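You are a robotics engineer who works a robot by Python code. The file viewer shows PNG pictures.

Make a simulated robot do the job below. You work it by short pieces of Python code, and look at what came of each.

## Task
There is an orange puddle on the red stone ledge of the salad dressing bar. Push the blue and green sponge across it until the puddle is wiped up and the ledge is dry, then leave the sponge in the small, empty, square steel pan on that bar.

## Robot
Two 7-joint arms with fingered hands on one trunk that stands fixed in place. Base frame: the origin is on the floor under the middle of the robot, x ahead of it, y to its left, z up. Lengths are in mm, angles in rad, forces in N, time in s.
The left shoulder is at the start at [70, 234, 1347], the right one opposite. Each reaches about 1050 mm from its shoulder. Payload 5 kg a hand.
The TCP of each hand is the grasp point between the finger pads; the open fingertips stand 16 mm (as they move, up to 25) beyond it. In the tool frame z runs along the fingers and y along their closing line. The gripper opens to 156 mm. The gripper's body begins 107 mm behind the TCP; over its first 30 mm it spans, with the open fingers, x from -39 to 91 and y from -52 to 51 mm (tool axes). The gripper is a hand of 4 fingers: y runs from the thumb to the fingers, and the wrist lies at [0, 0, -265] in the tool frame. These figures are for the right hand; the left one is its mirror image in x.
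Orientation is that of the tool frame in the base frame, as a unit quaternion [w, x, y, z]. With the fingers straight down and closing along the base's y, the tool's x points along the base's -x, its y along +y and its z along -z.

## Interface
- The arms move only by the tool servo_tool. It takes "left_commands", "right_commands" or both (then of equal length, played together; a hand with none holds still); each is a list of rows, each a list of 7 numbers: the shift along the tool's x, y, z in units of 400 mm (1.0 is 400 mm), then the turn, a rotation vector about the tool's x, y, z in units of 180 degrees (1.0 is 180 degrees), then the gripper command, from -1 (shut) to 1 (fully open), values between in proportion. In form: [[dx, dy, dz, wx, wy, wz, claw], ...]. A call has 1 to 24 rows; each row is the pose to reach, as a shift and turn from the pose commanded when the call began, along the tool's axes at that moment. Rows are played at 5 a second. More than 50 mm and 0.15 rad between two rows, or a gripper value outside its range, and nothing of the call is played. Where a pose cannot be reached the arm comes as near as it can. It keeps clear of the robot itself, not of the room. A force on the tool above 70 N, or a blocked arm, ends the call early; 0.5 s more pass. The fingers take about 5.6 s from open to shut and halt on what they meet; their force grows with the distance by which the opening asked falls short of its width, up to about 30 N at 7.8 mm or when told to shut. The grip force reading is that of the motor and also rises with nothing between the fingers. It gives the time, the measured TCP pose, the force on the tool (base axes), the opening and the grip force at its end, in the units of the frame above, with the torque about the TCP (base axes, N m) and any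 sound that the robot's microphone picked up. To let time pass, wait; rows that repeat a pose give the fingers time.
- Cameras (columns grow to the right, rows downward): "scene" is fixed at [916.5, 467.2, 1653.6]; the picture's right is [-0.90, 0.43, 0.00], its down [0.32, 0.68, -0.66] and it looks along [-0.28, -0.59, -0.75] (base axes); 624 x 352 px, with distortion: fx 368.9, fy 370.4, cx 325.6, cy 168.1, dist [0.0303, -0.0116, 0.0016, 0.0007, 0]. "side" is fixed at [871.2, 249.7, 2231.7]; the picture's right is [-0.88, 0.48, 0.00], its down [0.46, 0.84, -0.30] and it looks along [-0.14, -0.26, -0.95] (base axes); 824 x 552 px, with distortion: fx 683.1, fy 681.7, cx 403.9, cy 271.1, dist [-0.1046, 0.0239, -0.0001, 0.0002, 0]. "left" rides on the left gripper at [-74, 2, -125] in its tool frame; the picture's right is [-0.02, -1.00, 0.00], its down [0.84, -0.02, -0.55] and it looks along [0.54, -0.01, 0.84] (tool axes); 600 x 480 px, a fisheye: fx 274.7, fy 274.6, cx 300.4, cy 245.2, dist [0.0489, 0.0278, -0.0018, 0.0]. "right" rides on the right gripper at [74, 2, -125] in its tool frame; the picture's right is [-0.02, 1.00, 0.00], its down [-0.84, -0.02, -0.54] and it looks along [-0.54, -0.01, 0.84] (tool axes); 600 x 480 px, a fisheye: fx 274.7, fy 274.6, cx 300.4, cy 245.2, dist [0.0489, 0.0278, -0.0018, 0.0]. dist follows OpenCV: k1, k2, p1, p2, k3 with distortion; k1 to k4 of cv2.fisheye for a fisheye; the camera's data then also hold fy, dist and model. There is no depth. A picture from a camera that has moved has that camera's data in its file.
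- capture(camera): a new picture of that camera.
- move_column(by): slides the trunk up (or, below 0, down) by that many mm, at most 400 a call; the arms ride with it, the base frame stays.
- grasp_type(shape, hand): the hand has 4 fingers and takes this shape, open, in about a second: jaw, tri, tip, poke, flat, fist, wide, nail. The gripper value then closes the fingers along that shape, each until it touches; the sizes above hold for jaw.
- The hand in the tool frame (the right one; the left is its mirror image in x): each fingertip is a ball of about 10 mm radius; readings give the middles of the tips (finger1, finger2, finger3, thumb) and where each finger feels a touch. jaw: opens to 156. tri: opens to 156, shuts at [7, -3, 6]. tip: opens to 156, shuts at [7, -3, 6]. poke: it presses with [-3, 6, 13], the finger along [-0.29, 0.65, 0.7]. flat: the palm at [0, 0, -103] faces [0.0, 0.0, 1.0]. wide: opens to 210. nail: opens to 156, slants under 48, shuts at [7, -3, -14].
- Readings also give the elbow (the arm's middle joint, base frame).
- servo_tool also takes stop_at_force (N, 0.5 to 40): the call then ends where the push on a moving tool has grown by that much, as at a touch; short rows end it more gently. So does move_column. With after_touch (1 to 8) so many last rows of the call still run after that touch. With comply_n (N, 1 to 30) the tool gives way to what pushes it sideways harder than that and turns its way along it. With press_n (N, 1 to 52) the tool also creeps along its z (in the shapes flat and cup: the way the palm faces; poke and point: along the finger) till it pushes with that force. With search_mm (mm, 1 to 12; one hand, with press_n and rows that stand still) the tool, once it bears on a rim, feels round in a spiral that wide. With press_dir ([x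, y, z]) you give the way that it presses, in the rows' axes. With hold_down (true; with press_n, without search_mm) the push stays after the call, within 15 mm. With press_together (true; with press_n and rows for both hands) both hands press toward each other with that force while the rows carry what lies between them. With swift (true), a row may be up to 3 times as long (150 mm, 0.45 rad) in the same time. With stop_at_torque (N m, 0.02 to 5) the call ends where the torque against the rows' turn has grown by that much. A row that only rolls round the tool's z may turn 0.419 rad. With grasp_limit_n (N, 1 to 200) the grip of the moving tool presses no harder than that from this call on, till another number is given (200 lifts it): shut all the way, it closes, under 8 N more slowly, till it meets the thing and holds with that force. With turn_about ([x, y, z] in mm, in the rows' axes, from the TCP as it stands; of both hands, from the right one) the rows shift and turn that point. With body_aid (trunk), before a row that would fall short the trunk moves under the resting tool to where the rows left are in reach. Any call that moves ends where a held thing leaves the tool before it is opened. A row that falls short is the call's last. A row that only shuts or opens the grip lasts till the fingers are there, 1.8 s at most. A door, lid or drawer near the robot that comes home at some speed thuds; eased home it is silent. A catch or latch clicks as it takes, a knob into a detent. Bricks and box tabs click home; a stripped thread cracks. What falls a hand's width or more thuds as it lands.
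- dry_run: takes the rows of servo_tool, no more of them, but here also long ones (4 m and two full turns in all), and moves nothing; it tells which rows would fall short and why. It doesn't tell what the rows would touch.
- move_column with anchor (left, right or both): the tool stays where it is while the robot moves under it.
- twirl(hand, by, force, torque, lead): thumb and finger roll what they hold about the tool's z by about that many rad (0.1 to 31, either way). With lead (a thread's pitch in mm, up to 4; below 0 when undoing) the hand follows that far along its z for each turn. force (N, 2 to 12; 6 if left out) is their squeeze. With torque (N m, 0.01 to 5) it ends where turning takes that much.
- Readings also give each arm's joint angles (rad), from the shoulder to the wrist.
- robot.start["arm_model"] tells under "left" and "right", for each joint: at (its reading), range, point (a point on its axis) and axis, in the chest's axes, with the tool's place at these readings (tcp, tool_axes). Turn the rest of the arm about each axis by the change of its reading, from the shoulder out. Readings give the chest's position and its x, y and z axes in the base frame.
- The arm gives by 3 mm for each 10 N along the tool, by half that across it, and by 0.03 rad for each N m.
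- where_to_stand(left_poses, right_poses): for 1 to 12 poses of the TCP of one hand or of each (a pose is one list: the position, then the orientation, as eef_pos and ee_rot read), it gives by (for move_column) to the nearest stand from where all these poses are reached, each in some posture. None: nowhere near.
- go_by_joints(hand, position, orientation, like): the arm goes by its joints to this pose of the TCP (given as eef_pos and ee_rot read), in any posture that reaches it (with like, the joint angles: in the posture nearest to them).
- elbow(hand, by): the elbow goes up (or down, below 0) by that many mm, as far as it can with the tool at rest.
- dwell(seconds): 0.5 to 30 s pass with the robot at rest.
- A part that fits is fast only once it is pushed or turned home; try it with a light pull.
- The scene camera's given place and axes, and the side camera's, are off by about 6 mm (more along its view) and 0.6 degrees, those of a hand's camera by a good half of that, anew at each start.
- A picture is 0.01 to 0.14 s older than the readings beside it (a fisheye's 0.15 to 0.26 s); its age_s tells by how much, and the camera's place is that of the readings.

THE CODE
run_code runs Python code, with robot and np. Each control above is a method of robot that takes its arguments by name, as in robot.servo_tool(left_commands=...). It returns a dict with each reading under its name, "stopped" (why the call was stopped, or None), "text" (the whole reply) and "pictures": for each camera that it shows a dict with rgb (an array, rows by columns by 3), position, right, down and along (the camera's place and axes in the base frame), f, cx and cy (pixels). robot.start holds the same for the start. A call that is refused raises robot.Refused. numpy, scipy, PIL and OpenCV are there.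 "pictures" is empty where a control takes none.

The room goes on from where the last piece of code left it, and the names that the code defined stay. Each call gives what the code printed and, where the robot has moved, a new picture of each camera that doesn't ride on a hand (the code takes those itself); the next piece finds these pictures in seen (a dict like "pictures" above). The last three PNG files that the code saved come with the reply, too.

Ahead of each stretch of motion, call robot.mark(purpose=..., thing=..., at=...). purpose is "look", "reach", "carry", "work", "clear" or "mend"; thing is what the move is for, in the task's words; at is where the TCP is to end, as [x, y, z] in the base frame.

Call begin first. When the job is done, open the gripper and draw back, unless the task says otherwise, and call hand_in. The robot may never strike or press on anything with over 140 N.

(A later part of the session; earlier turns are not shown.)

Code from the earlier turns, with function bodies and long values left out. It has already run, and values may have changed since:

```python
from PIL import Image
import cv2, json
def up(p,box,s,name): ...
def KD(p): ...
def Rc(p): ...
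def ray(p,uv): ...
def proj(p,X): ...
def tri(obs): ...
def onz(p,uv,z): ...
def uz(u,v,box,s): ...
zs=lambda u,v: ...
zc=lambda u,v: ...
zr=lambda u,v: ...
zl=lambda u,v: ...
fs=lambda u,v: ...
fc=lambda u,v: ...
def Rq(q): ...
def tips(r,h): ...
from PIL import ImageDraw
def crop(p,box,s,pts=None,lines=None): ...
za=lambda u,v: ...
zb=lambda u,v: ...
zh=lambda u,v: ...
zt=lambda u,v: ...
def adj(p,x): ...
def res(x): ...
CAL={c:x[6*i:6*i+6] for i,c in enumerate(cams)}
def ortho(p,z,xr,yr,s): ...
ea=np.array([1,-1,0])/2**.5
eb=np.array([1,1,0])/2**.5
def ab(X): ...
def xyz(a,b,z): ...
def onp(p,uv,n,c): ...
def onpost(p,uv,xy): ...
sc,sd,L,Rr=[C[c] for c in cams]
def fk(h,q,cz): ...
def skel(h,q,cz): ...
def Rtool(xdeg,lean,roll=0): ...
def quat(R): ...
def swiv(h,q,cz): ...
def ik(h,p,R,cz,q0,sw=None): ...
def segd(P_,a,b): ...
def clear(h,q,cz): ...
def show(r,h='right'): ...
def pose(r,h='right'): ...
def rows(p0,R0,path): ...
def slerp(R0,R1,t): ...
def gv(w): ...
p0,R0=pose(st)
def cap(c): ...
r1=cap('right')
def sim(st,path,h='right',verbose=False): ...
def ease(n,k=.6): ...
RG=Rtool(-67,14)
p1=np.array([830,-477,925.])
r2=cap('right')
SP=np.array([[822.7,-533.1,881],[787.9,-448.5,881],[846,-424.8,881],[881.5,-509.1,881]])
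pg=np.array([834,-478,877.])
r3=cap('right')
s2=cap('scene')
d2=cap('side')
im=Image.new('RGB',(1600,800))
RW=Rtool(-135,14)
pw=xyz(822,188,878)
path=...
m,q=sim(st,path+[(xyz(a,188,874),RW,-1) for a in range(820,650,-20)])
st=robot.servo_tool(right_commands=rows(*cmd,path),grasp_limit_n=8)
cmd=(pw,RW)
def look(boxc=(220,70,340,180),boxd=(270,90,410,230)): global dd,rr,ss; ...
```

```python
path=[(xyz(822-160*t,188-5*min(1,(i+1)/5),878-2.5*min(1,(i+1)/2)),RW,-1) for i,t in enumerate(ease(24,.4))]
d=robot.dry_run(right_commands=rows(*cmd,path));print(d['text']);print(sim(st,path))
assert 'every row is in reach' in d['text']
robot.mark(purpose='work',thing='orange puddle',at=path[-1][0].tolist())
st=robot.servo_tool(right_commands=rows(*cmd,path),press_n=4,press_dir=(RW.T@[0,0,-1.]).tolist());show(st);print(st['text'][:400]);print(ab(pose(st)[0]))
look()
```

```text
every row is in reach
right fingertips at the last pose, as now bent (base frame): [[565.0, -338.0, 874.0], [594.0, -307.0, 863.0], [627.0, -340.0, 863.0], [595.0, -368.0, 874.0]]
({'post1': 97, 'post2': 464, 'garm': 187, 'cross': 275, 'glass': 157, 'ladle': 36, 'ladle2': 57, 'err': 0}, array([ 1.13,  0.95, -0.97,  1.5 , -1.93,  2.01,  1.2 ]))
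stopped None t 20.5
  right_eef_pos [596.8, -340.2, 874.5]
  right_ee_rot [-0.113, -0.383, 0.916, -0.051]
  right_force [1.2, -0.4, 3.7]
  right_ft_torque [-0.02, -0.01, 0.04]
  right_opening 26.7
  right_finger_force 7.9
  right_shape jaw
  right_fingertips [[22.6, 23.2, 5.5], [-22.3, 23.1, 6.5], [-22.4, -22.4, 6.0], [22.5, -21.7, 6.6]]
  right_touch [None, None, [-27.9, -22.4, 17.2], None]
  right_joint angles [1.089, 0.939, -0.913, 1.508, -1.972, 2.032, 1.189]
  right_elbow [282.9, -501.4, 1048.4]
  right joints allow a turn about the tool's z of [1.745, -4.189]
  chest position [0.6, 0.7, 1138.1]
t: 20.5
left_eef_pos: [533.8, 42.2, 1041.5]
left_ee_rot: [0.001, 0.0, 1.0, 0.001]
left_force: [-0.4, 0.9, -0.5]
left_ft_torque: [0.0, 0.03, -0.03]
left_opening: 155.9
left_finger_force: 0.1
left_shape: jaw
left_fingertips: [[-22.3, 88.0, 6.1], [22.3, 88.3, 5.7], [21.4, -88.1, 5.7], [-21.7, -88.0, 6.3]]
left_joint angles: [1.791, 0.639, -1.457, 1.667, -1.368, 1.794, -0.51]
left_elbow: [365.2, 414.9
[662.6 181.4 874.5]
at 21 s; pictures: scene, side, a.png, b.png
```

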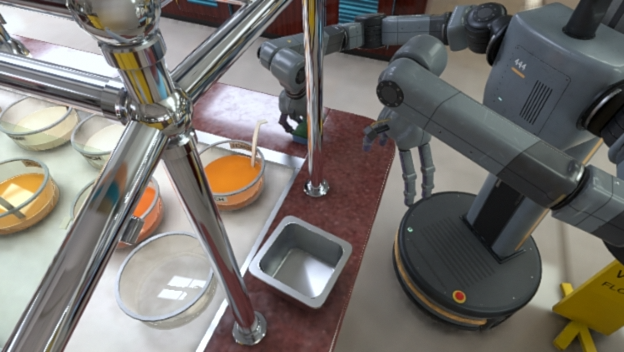

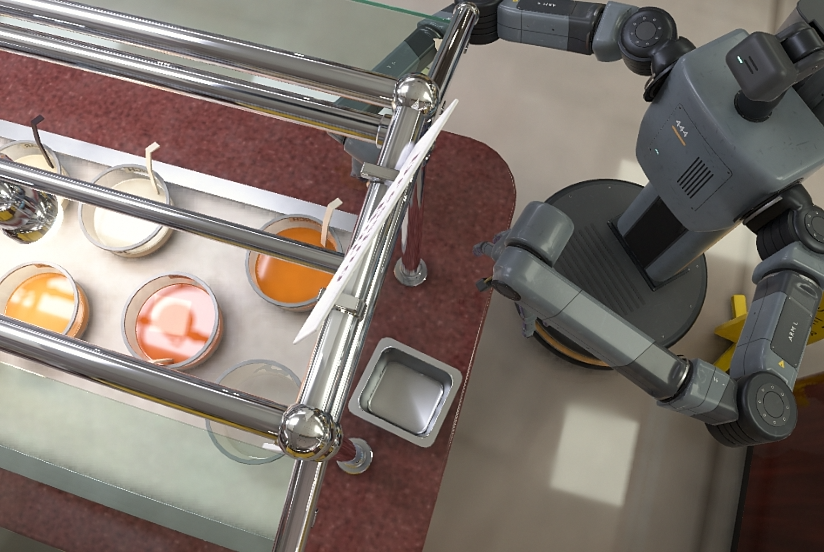

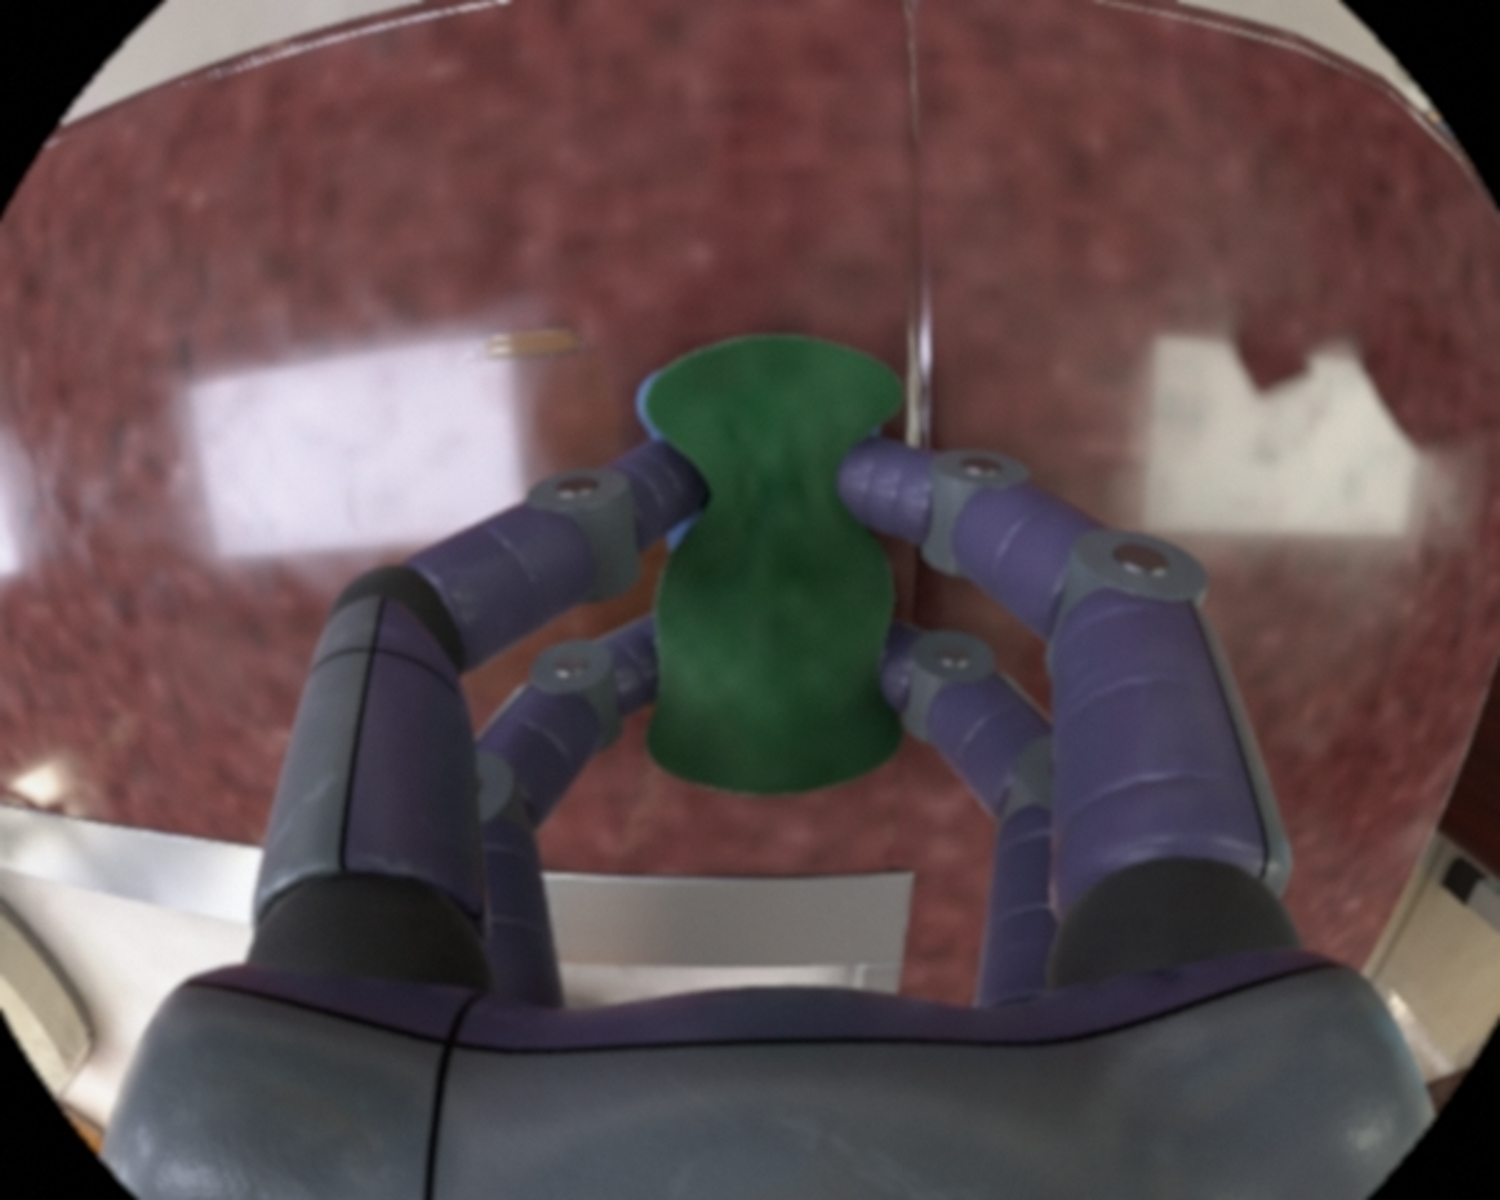

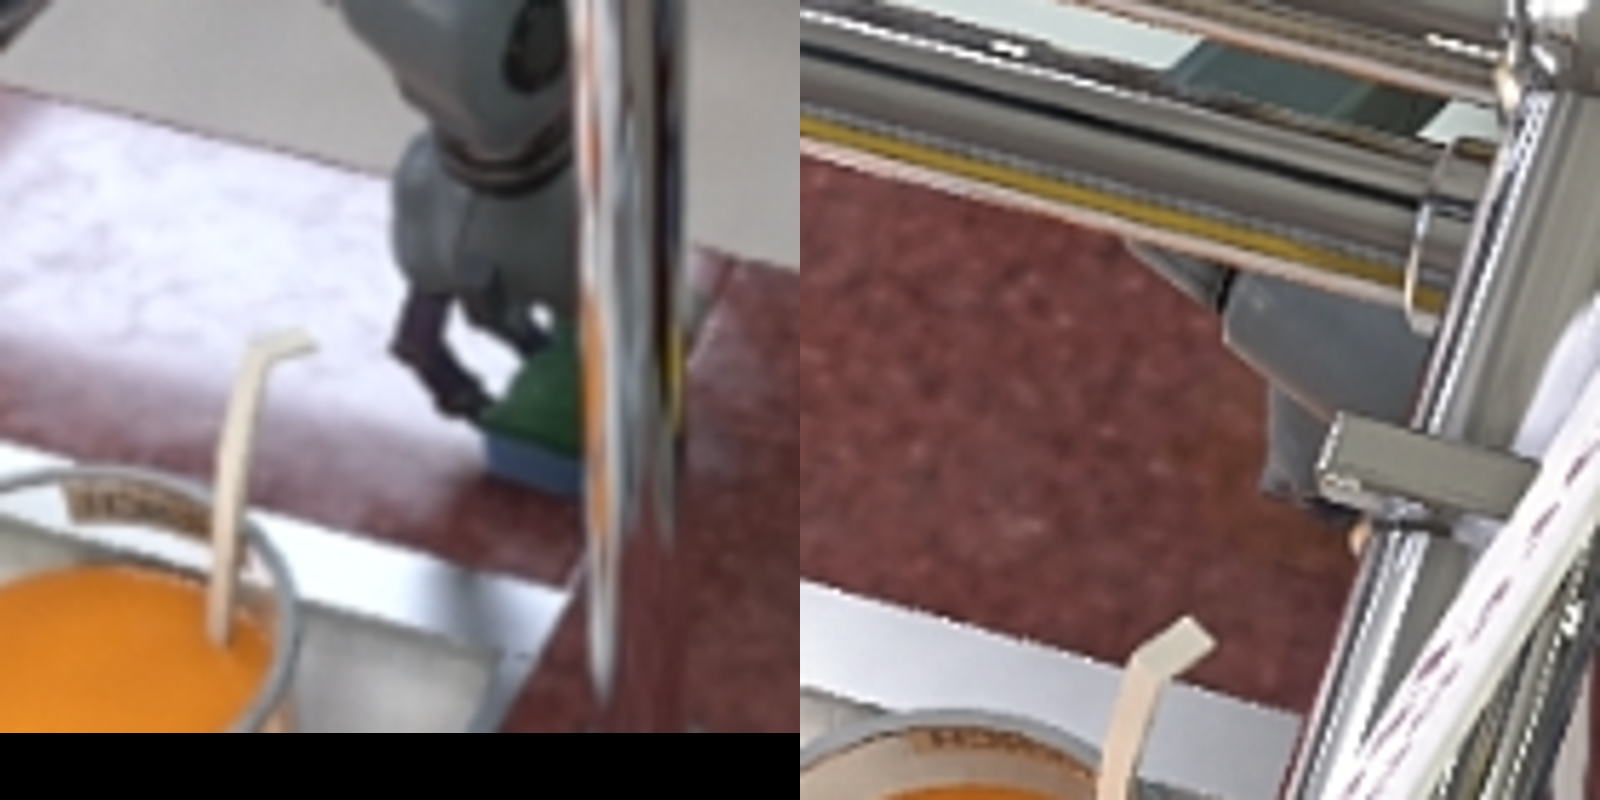

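```python
pc,_=pose(st);a0,b0,z0=ab(pc);cmd=(pc,RW)
RW2=Rtool(-135,10)
path=[]
for i,t in enumerate(ease(24,.7)):
    u=min(1,(i+1)/4)
    path.append((xyz(a0+(820-a0)*t,b0+(158-b0)*u,z0),slerp(RW,RW2,u),-1))
robot.mark(purpose='work',thing='orange puddle',at=path[-1][0].tolist())
st=robot.servo_tool(right_commands=rows(*cmd,path),press_n=3.5,press_dir=(RW.T@[0,0,-1.]).tolist());show(st);print(ab(pose(st)[0]))
look()
def avg(c,n=6):
    ps=[cap(c) for _ in range(n)];p=dict(ps[0]);p['rgb']=np.mean([q['rgb'].astype(np.float32) for q in ps],0);return p
def oab(p,ar=(880,580),br=(60,300),s=2.6,z=851):
    A,B=np.meshgrid(np.arange(ar[0],ar[1],-1/s),np.arange(br[0],br[1],1/s));X=A.reshape(-1,1)*ea+B.reshape(-1,1)*eb+[0,0,z]
    uv=proj(p,X).reshape(*A.shape,2).astype(np.float32);return cv2.remap(p['rgb'].astype(np.float32),uv[...,0],uv[...,1],cv2.INTER_CUBIC)
def film(ps,name='c.png'):
    cols=[]
    for p in ps:
        o=oab(p);g=cv2.GaussianBlur(o,(0,0),3);h=(g[...,1]-g[...,2])/(g[...,0]+5);h=h-np.median(h[g[...,0]>1.4*g[...,2]])
        cols.append(np.hstack([o,np.repeat((100+h*900)[...,None],3,2)]))
    im=Image.fromarray(np.vstack(cols).clip(0,255).astype(np.uint8));d=ImageDraw.Draw(im);H,W=o.shape[:2]
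    for k in range(len(ps)):
        for a in range(600,880,50):
            for b in range(100,300,50): d.text((W+(880-a)*2.6,k*H+(b-60)*2.6),f'{a},{b}',fill='yellow')
    im.save(name)
film([avg('right'),avg('side')])
```

```text
stopped None t 25.8
  right_eef_pos [690.7, -465.8, 874.0]
  right_ee_rot [-0.084, -0.381, 0.92, -0.032]
  right_force [-0.6, 0.6, 4.1]
  right_ft_torque [0.0, 0.16, -0.07]
  right_opening 26.7
  right_finger_force 7.9
  right_shape jaw
  right_fingertips [[22.6, 23.2, 5.5], [-22.3, 23.1, 6.5], [-22.4, -22.4, 6.0], [21.8, -19.9, 5.8]]
  right_joint angles [1.222, 0.871, -0.918, 1.019, -2.089, 1.901, 0.792]
  right_elbow [307.1, -482.5, 1071.4]
  right joints allow a turn about the tool's z of [2.269, -3.84]
  chest position [0.3, 0.9, 1138.1]
[817.8 159.  874. ]
at 26 s; pictures: scene, side, a.png, b.png, c.png
```

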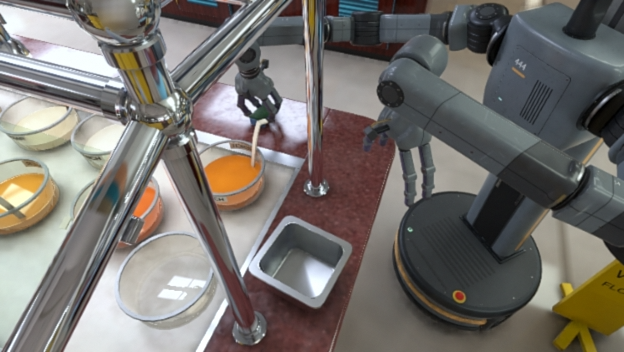

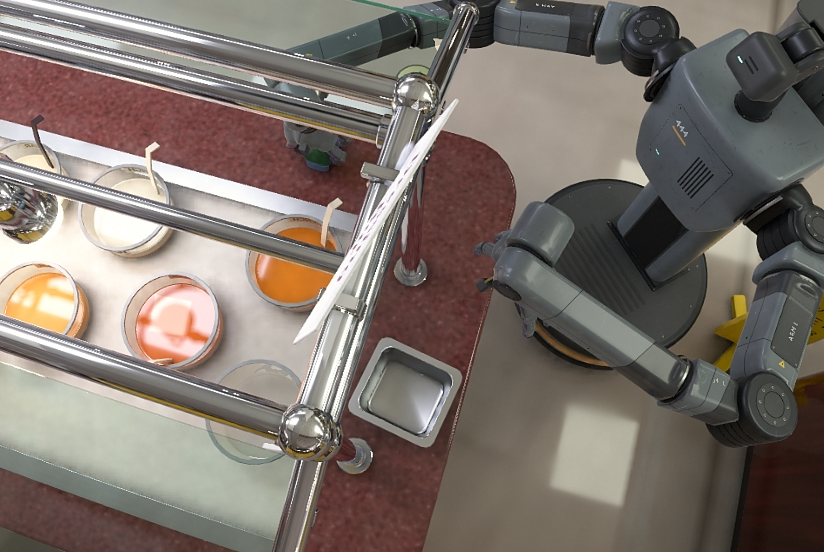

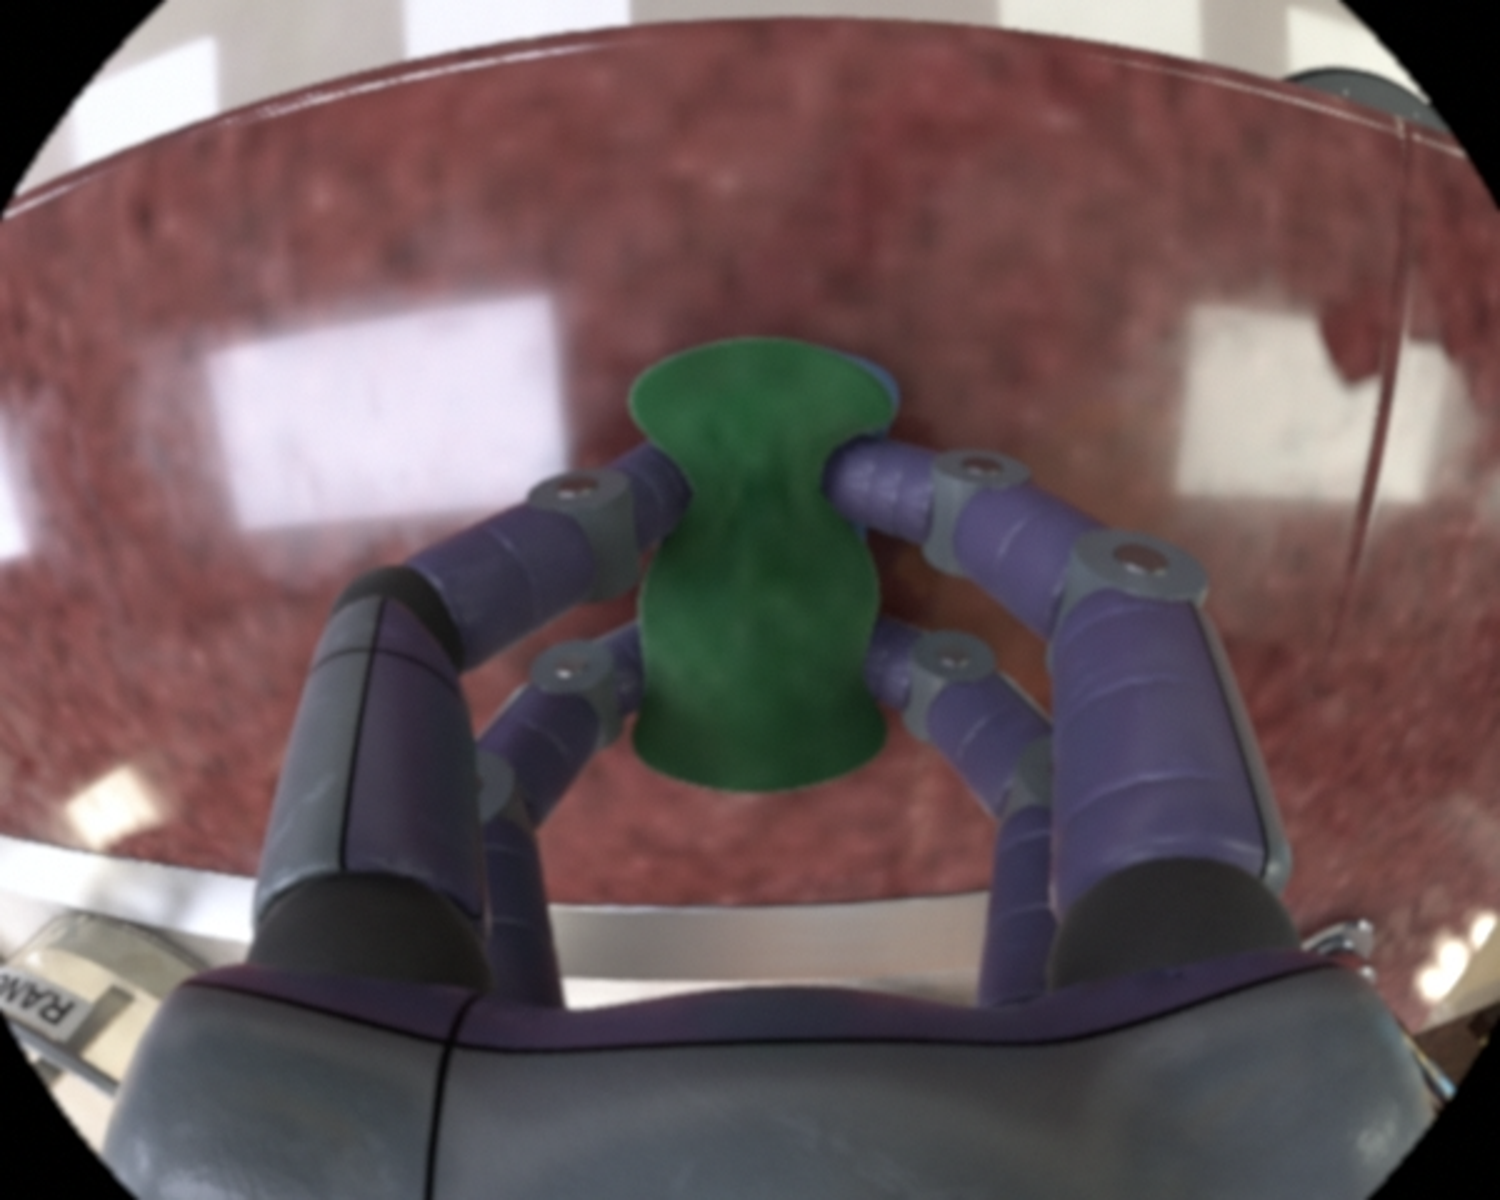

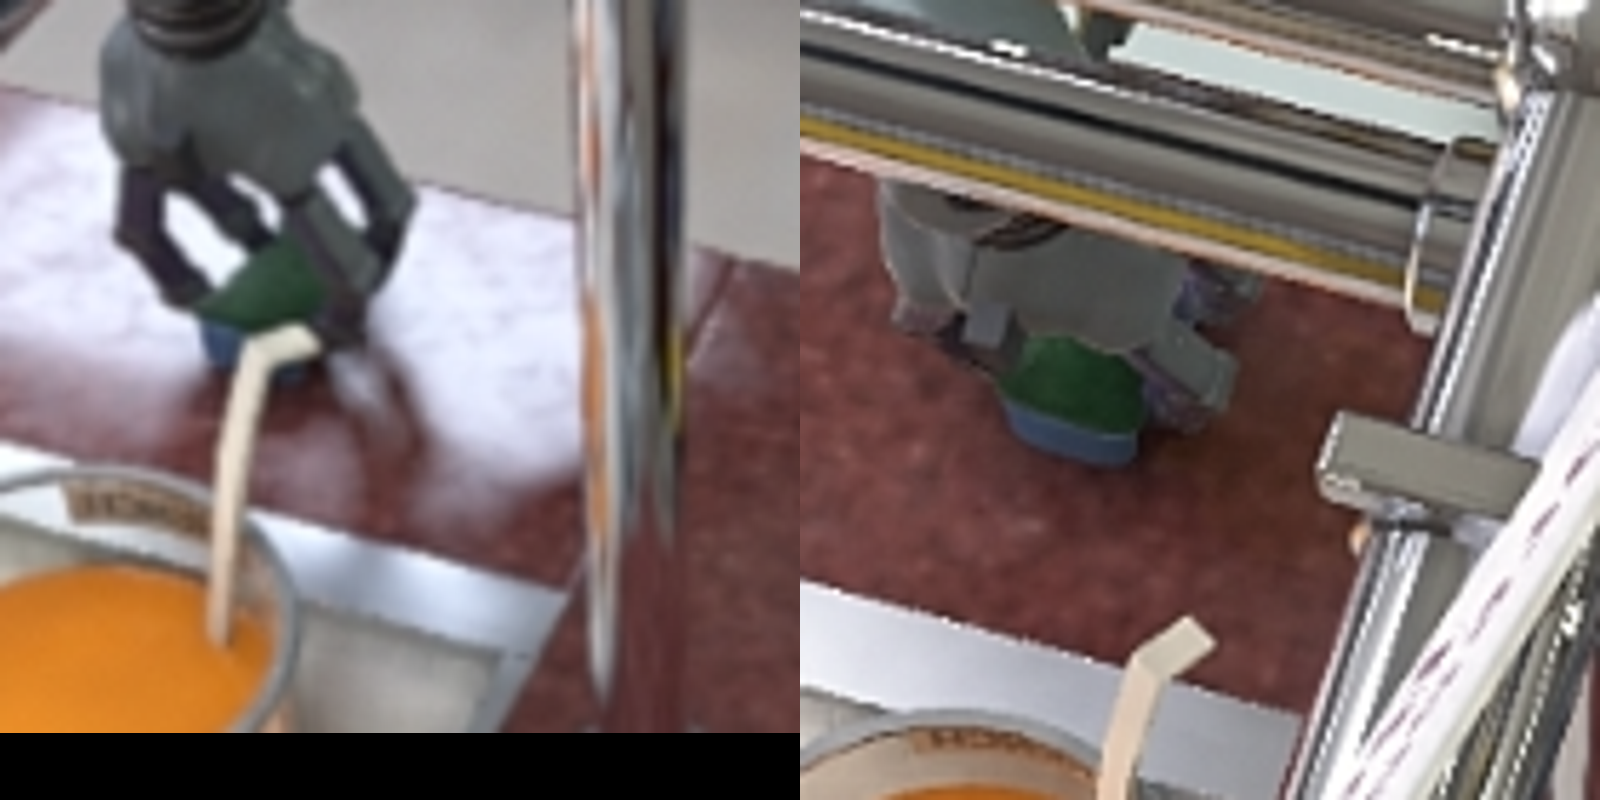

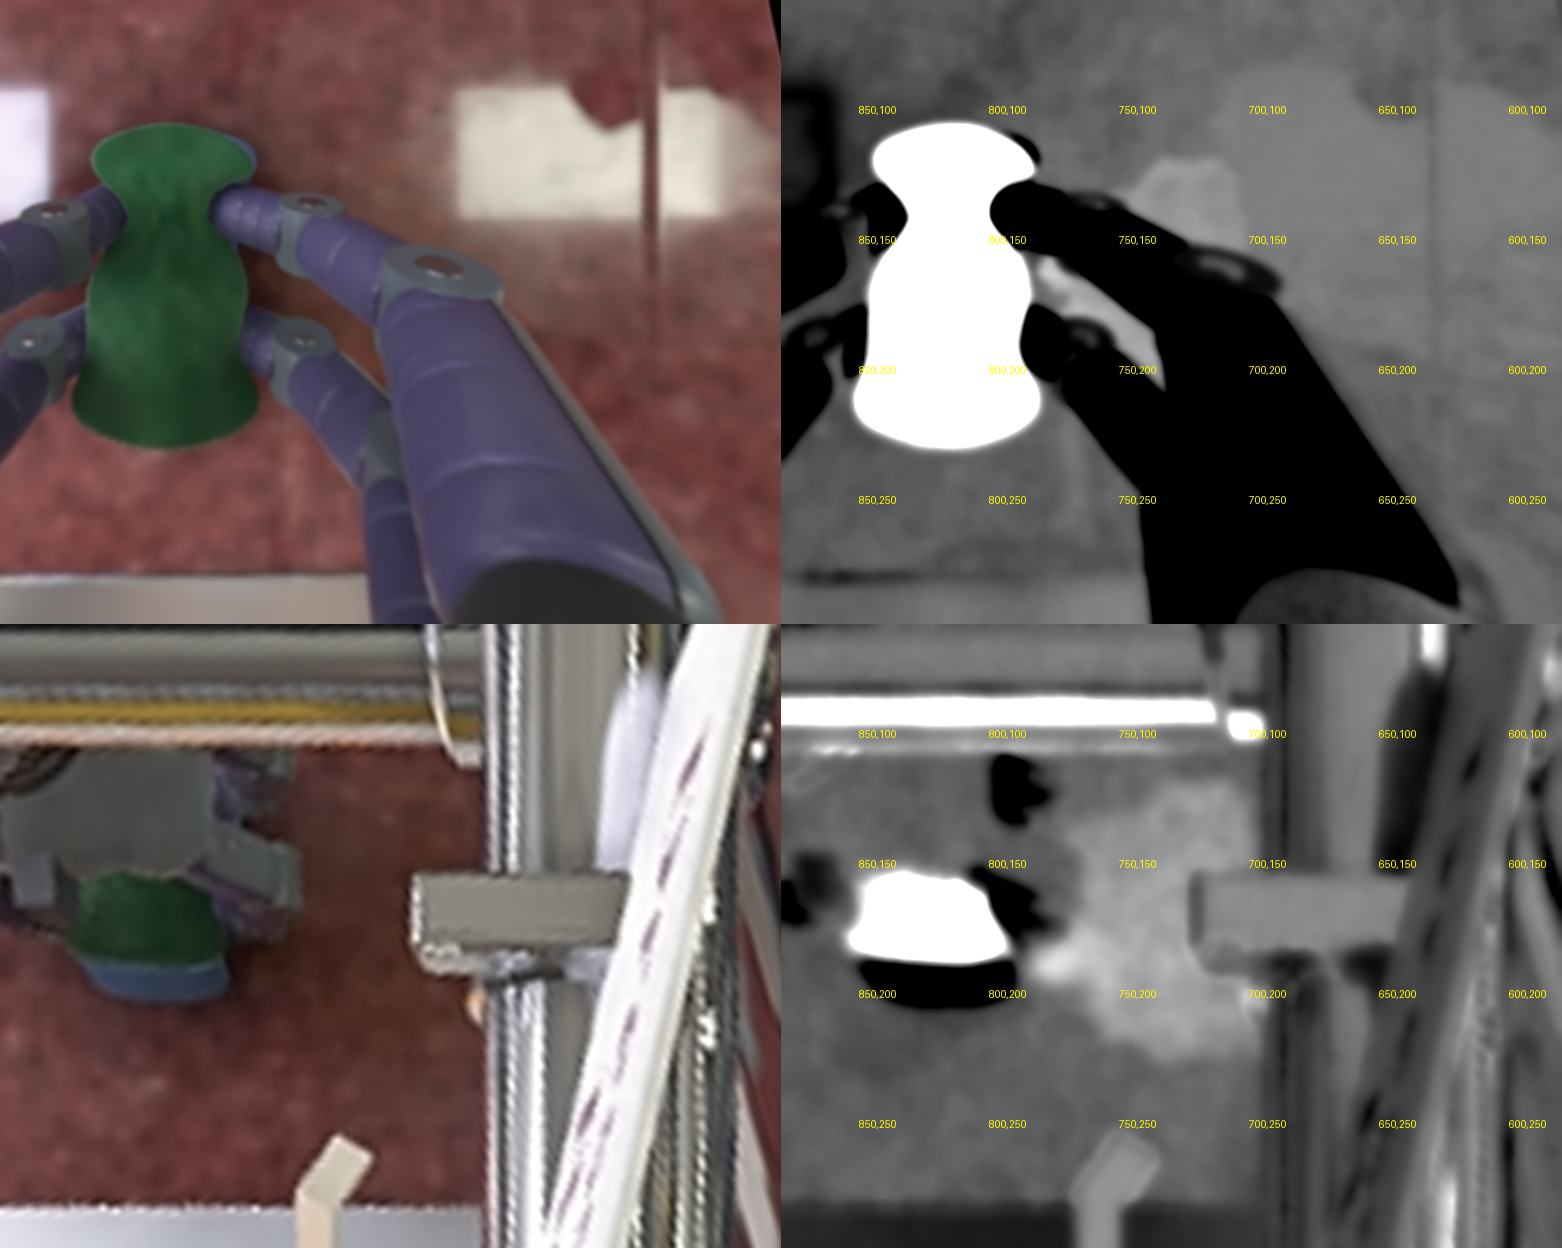

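```python
def tint(p):
    o=oab(p,(800,690),(110,250),1);out=[]
    for j in range(0,140,10):
        out.append([ (lambda m:(m[1]-m[2])/(m[0]+5))(o[j:j+10,i:i+10].mean((0,1))) for i in range(0,100,10)])
    return (np.array(out)*1000).round().astype(int)
A2=avg('side',8);print(tint(A2))
pc,_=pose(st);a0,b0,z0=ab(pc);cmd=(pc,RW2)
path=[(xyz(a0+(664-a0)*t,b0+(187-b0)*min(1,(i+1)/4),z0),RW2,-1) for i,t in enumerate(ease(20,.7))]
robot.mark(purpose='work',thing='orange puddle',at=path[-1][0].tolist())
st=robot.servo_tool(right_commands=rows(*cmd,path),press_n=6,press_dir=(RW2.T@[0,0,-1.]).tolist());show(st);print(ab(pose(st)[0]))
R3=avg('right',3)
if st['stopped'] is None:
    pc,_=pose(st);a0,b0,z0=ab(pc);cmd=(pc,RW2)
    path=[(xyz(a0+(825-a0)*t,b0+(162-b0)*min(1,(i+1)/4),z0),RW2,-1) for i,t in enumerate(ease(20,.7))]
    robot.mark(purpose='work',thing='orange puddle',at=path[-1][0].tolist())
    st=robot.servo_tool(right_commands=rows(*cmd,path),press_n=6,press_dir=(RW2.T@[0,0,-1.]).tolist());show(st);print(ab(pose(st)[0]))
look();A4=avg('side',8);print(tint(A4));film([R3,A4])
```

```text
[[-121  -66   18   27   30   31   36   27   23   22]
 [-144 -118  -21   29   32   31   57   75   76   55]
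 [ -60  -47   22   44   55   62   75   77   83   75]
 [  14   15   24   60   77   73   79   85   87   78]
 [ -24   10   17   51   82   79   88   87   66   62]
 [-170  -88   12   54   92   94   93   56   44   70]
 [ -27  -94  -12   82   94  102   95   64   43   69]
 [ 205   16  100  136  118  108  100   86   53   50]
 [-200   51  123  114  123   98  104   99   64   46]
 [ -73   11   33   52  101   88   95   95   85   94]
 [  10   22   21   25   68   87   93   93   80   78]
 [  16   23   21   25   33   33   61   62   55   48]
 [  17   17   23   22   22   22   23   29   31   26]
 [  21   15   13   22   17   27   30   29   31   24]]
stopped None t 30.2
  right_eef_pos [603.2, -338.1, 871.2]
  right_ee_rot [-0.081, -0.38, 0.921, -0.035]
  right_force [1.9, -3.8, 6.8]
  right_ft_torque [-0.14, -0.02, 0.04]
  right_opening 26.8
  right_finger_force 8.5
  right_shape jaw
  right_fingertips [[22.6, 23.2, 5.5], [-22.3, 23.1, 6.5], [-22.4, -22.4, 6.0], [22.2, -20.9, 6.4]]
  right_touch [None, None, [-27.7, -22.3, 16.8], None]
  right_joint angles [1.065, 0.967, -0.887, 1.522, -1.941, 1.967, 1.189]
  right_elbow [271.2, -507.1, 1050.4]
  right joints allow a turn about the tool's z of [1.745, -4.189]
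  chest position [0.4, 0.7, 1138.1]
[665.6 187.5 871.2]
stopped None t 34.6
  right_eef_pos [695.1, -466.3, 871.0]
  right_ee_rot [-0.083, -0.381, 0.92, -0.031]
  right_force [-2.4, 2.5, 6.6]
  right_ft_torque [-0.01, 0.11, -0.05]
  right_opening 26.7
  right_finger_force 8.3
  right_shape jaw
  right_fingertips [[22.3, 23.7, 5.9], [-22.3, 23.1, 6.5], [-21.8, -21.6, 5.0], [21.6, -19.2, 5.5]]
  right_touch [None, None, [-28.2, -20.0, 16.1], None]
  right_joint angles [1.234, 0.855, -0.927, 0.988, -2.096, 1.89, 0.777]
  right_elbow [314.5, -482.3, 1071.4]
  right joints allow a turn about the tool's z of [2.269, -3.84]
  chest position [-1.4, 0.7, 1137.8]
[821.2 161.8 871. ]
[[-117    8   26   28   32   32   33   25   17   22]
 [-212  -49   17   29   28   33   36   39   41   34]
 [-123  -29   24   33   34   46   48   36   42   45]
 [  10   16   26   35   45   44   44   39   48   46]
 [  12   27   28   37   38   41   51   42   44   44]
 [ -91    5   30   42   43   49   47   26   44   68]
 [-180  -56   18   49   51   59   55   30   44   68]
 [  -7   -5   44   74   65   65   58   51   51   51]
 [ -42   36   67   67   66   61   61   58   44   31]
 [ -37   23   34   41   53   56   56   54   46   60]
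 [   7   26   29   27   43   52   52   52   43   48]
 [  17   27   24   28   30   28   42   41   37   35]
 [  21   21   25   22   23   25   28   33   34   23]
 [  18   17   13   23   15   31   32   30   30   23]]
at 35 s; pictures: scene, side, a.png, b.png, c.png
```

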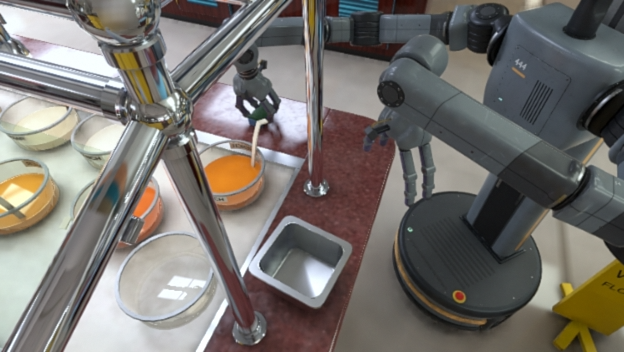

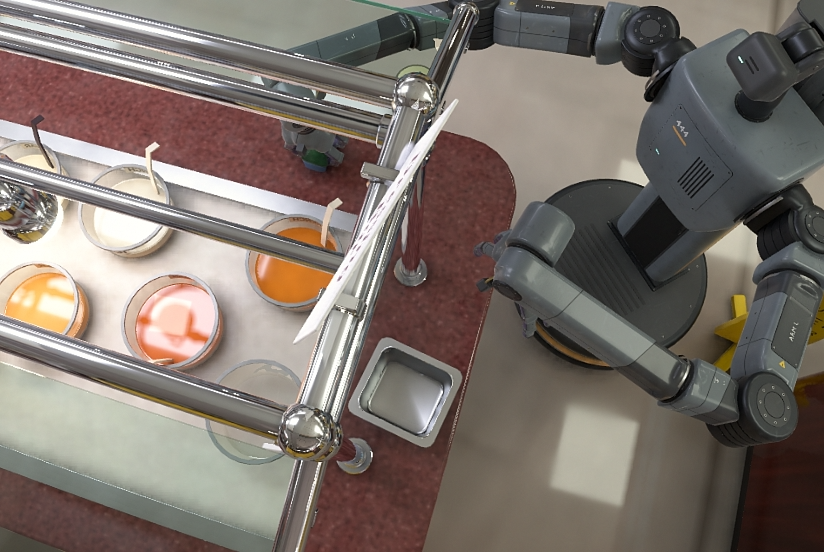

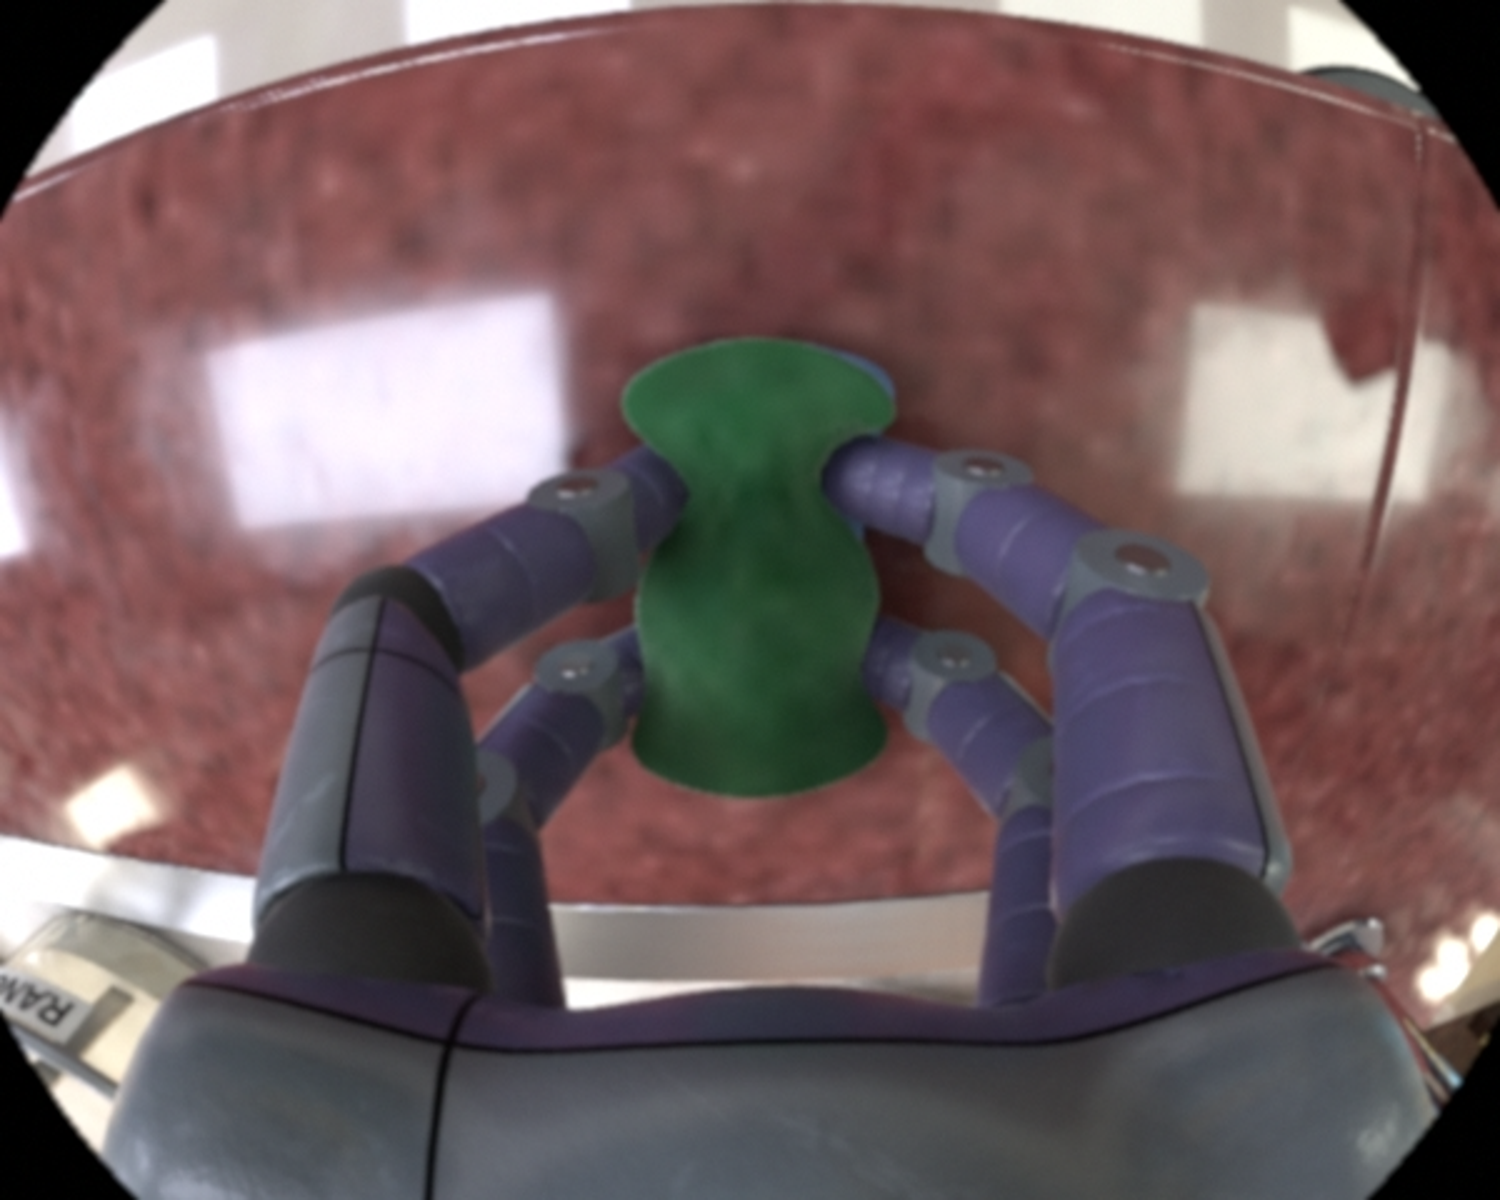

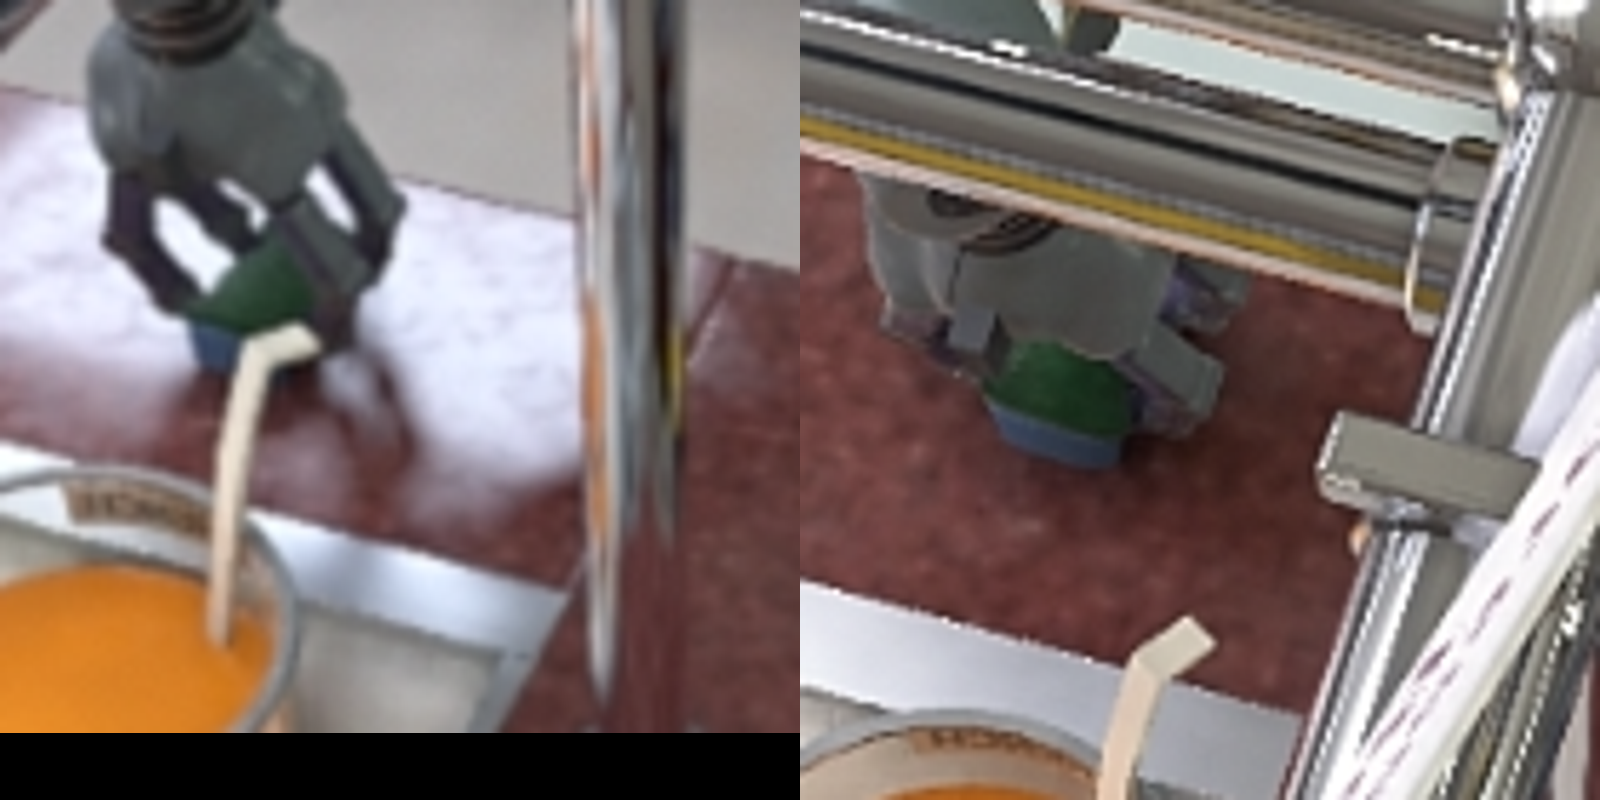

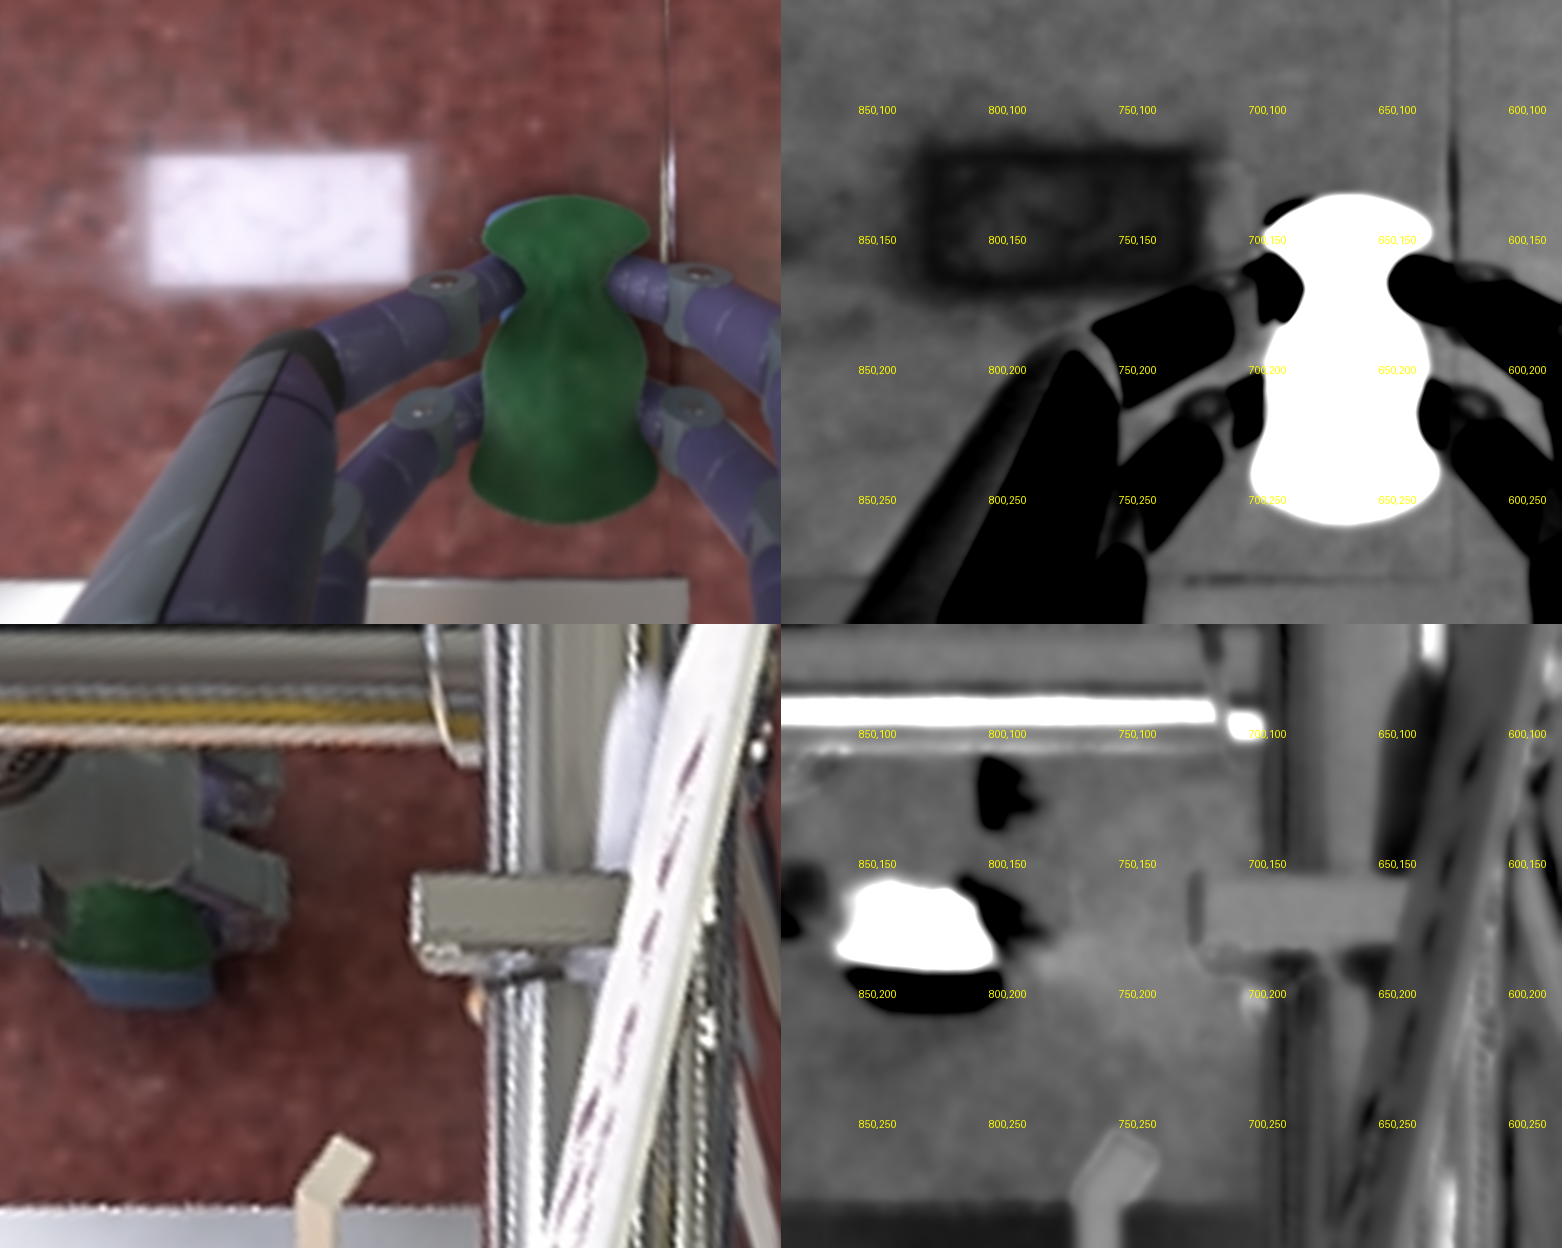

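```python
def stroke(a1,b1,n=18,f=5.5):
    global st,cmd
    pc,_=pose(st);a0,b0,z0=ab(pc);cmd=(pc,RW2)
    path=[(xyz(a0+(a1-a0)*t,b0+(b1-b0)*min(1,(i+1)/4),z0),RW2,-1) for i,t in enumerate(ease(n,.7))]
    robot.mark(purpose='work',thing='orange puddle',at=path[-1][0].tolist())
    st=robot.servo_tool(right_commands=rows(*cmd,path),press_n=f,press_dir=(RW2.T@[0,0,-1.]).tolist())
    print(st['stopped'],st['t'],ab(pose(st)[0]),st['right_force'],st.get('right_touch'),st['right_opening'],st['right_finger_force'])
stroke(664,200)
if st['stopped'] is None: stroke(825,178)
look();A6=avg('side',8);print(tint(A6));film([avg('right',4),A6])
```

```text
None 38.5 [668.8 200.1 870.6] [1.4, -1.9, 5.2] [None, None, [-28.4, -21.0, 17.2], None] 26.7 8.2
None 42.5 [821.7 178.5 870.6] [-2.6, 1.4, 6.2] [None, None, [-28.6, -20.4, 17.6], None] 26.6 8.4
[[  28   25   23   26   26   32   33   21   20   23]
 [   2   16   17   21   22   29   27   27   29   21]
 [-171  -23   18   17   19   29   33   21   29   29]
 [-187  -78    0   15   20   26   34   31   36   31]
 [ -68    3   13   21   24   28   38   33   40   39]
 [  29   22   14   20   28   32   34   17   41   69]
 [  12   21   23   23   26   27   35   22   43   70]
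 [-115  -13   24   26   22   29   35   40   52   51]
 [ -87  -39   15   27   25   36   45   45   43   30]
 [  35   14   27   41   33   45   51   45   40   56]
 [ -80   20   30   32   31   36   45   45   40   34]
 [ -19   24   29   37   35   28   40   43   35   28]
 [  18   27   28   30   30   32   31   32   32   26]
 [  25   20   18   27   26   39   38   35   32   28]]
at 43 s; pictures: scene, side, a.png, b.png, c.png
```

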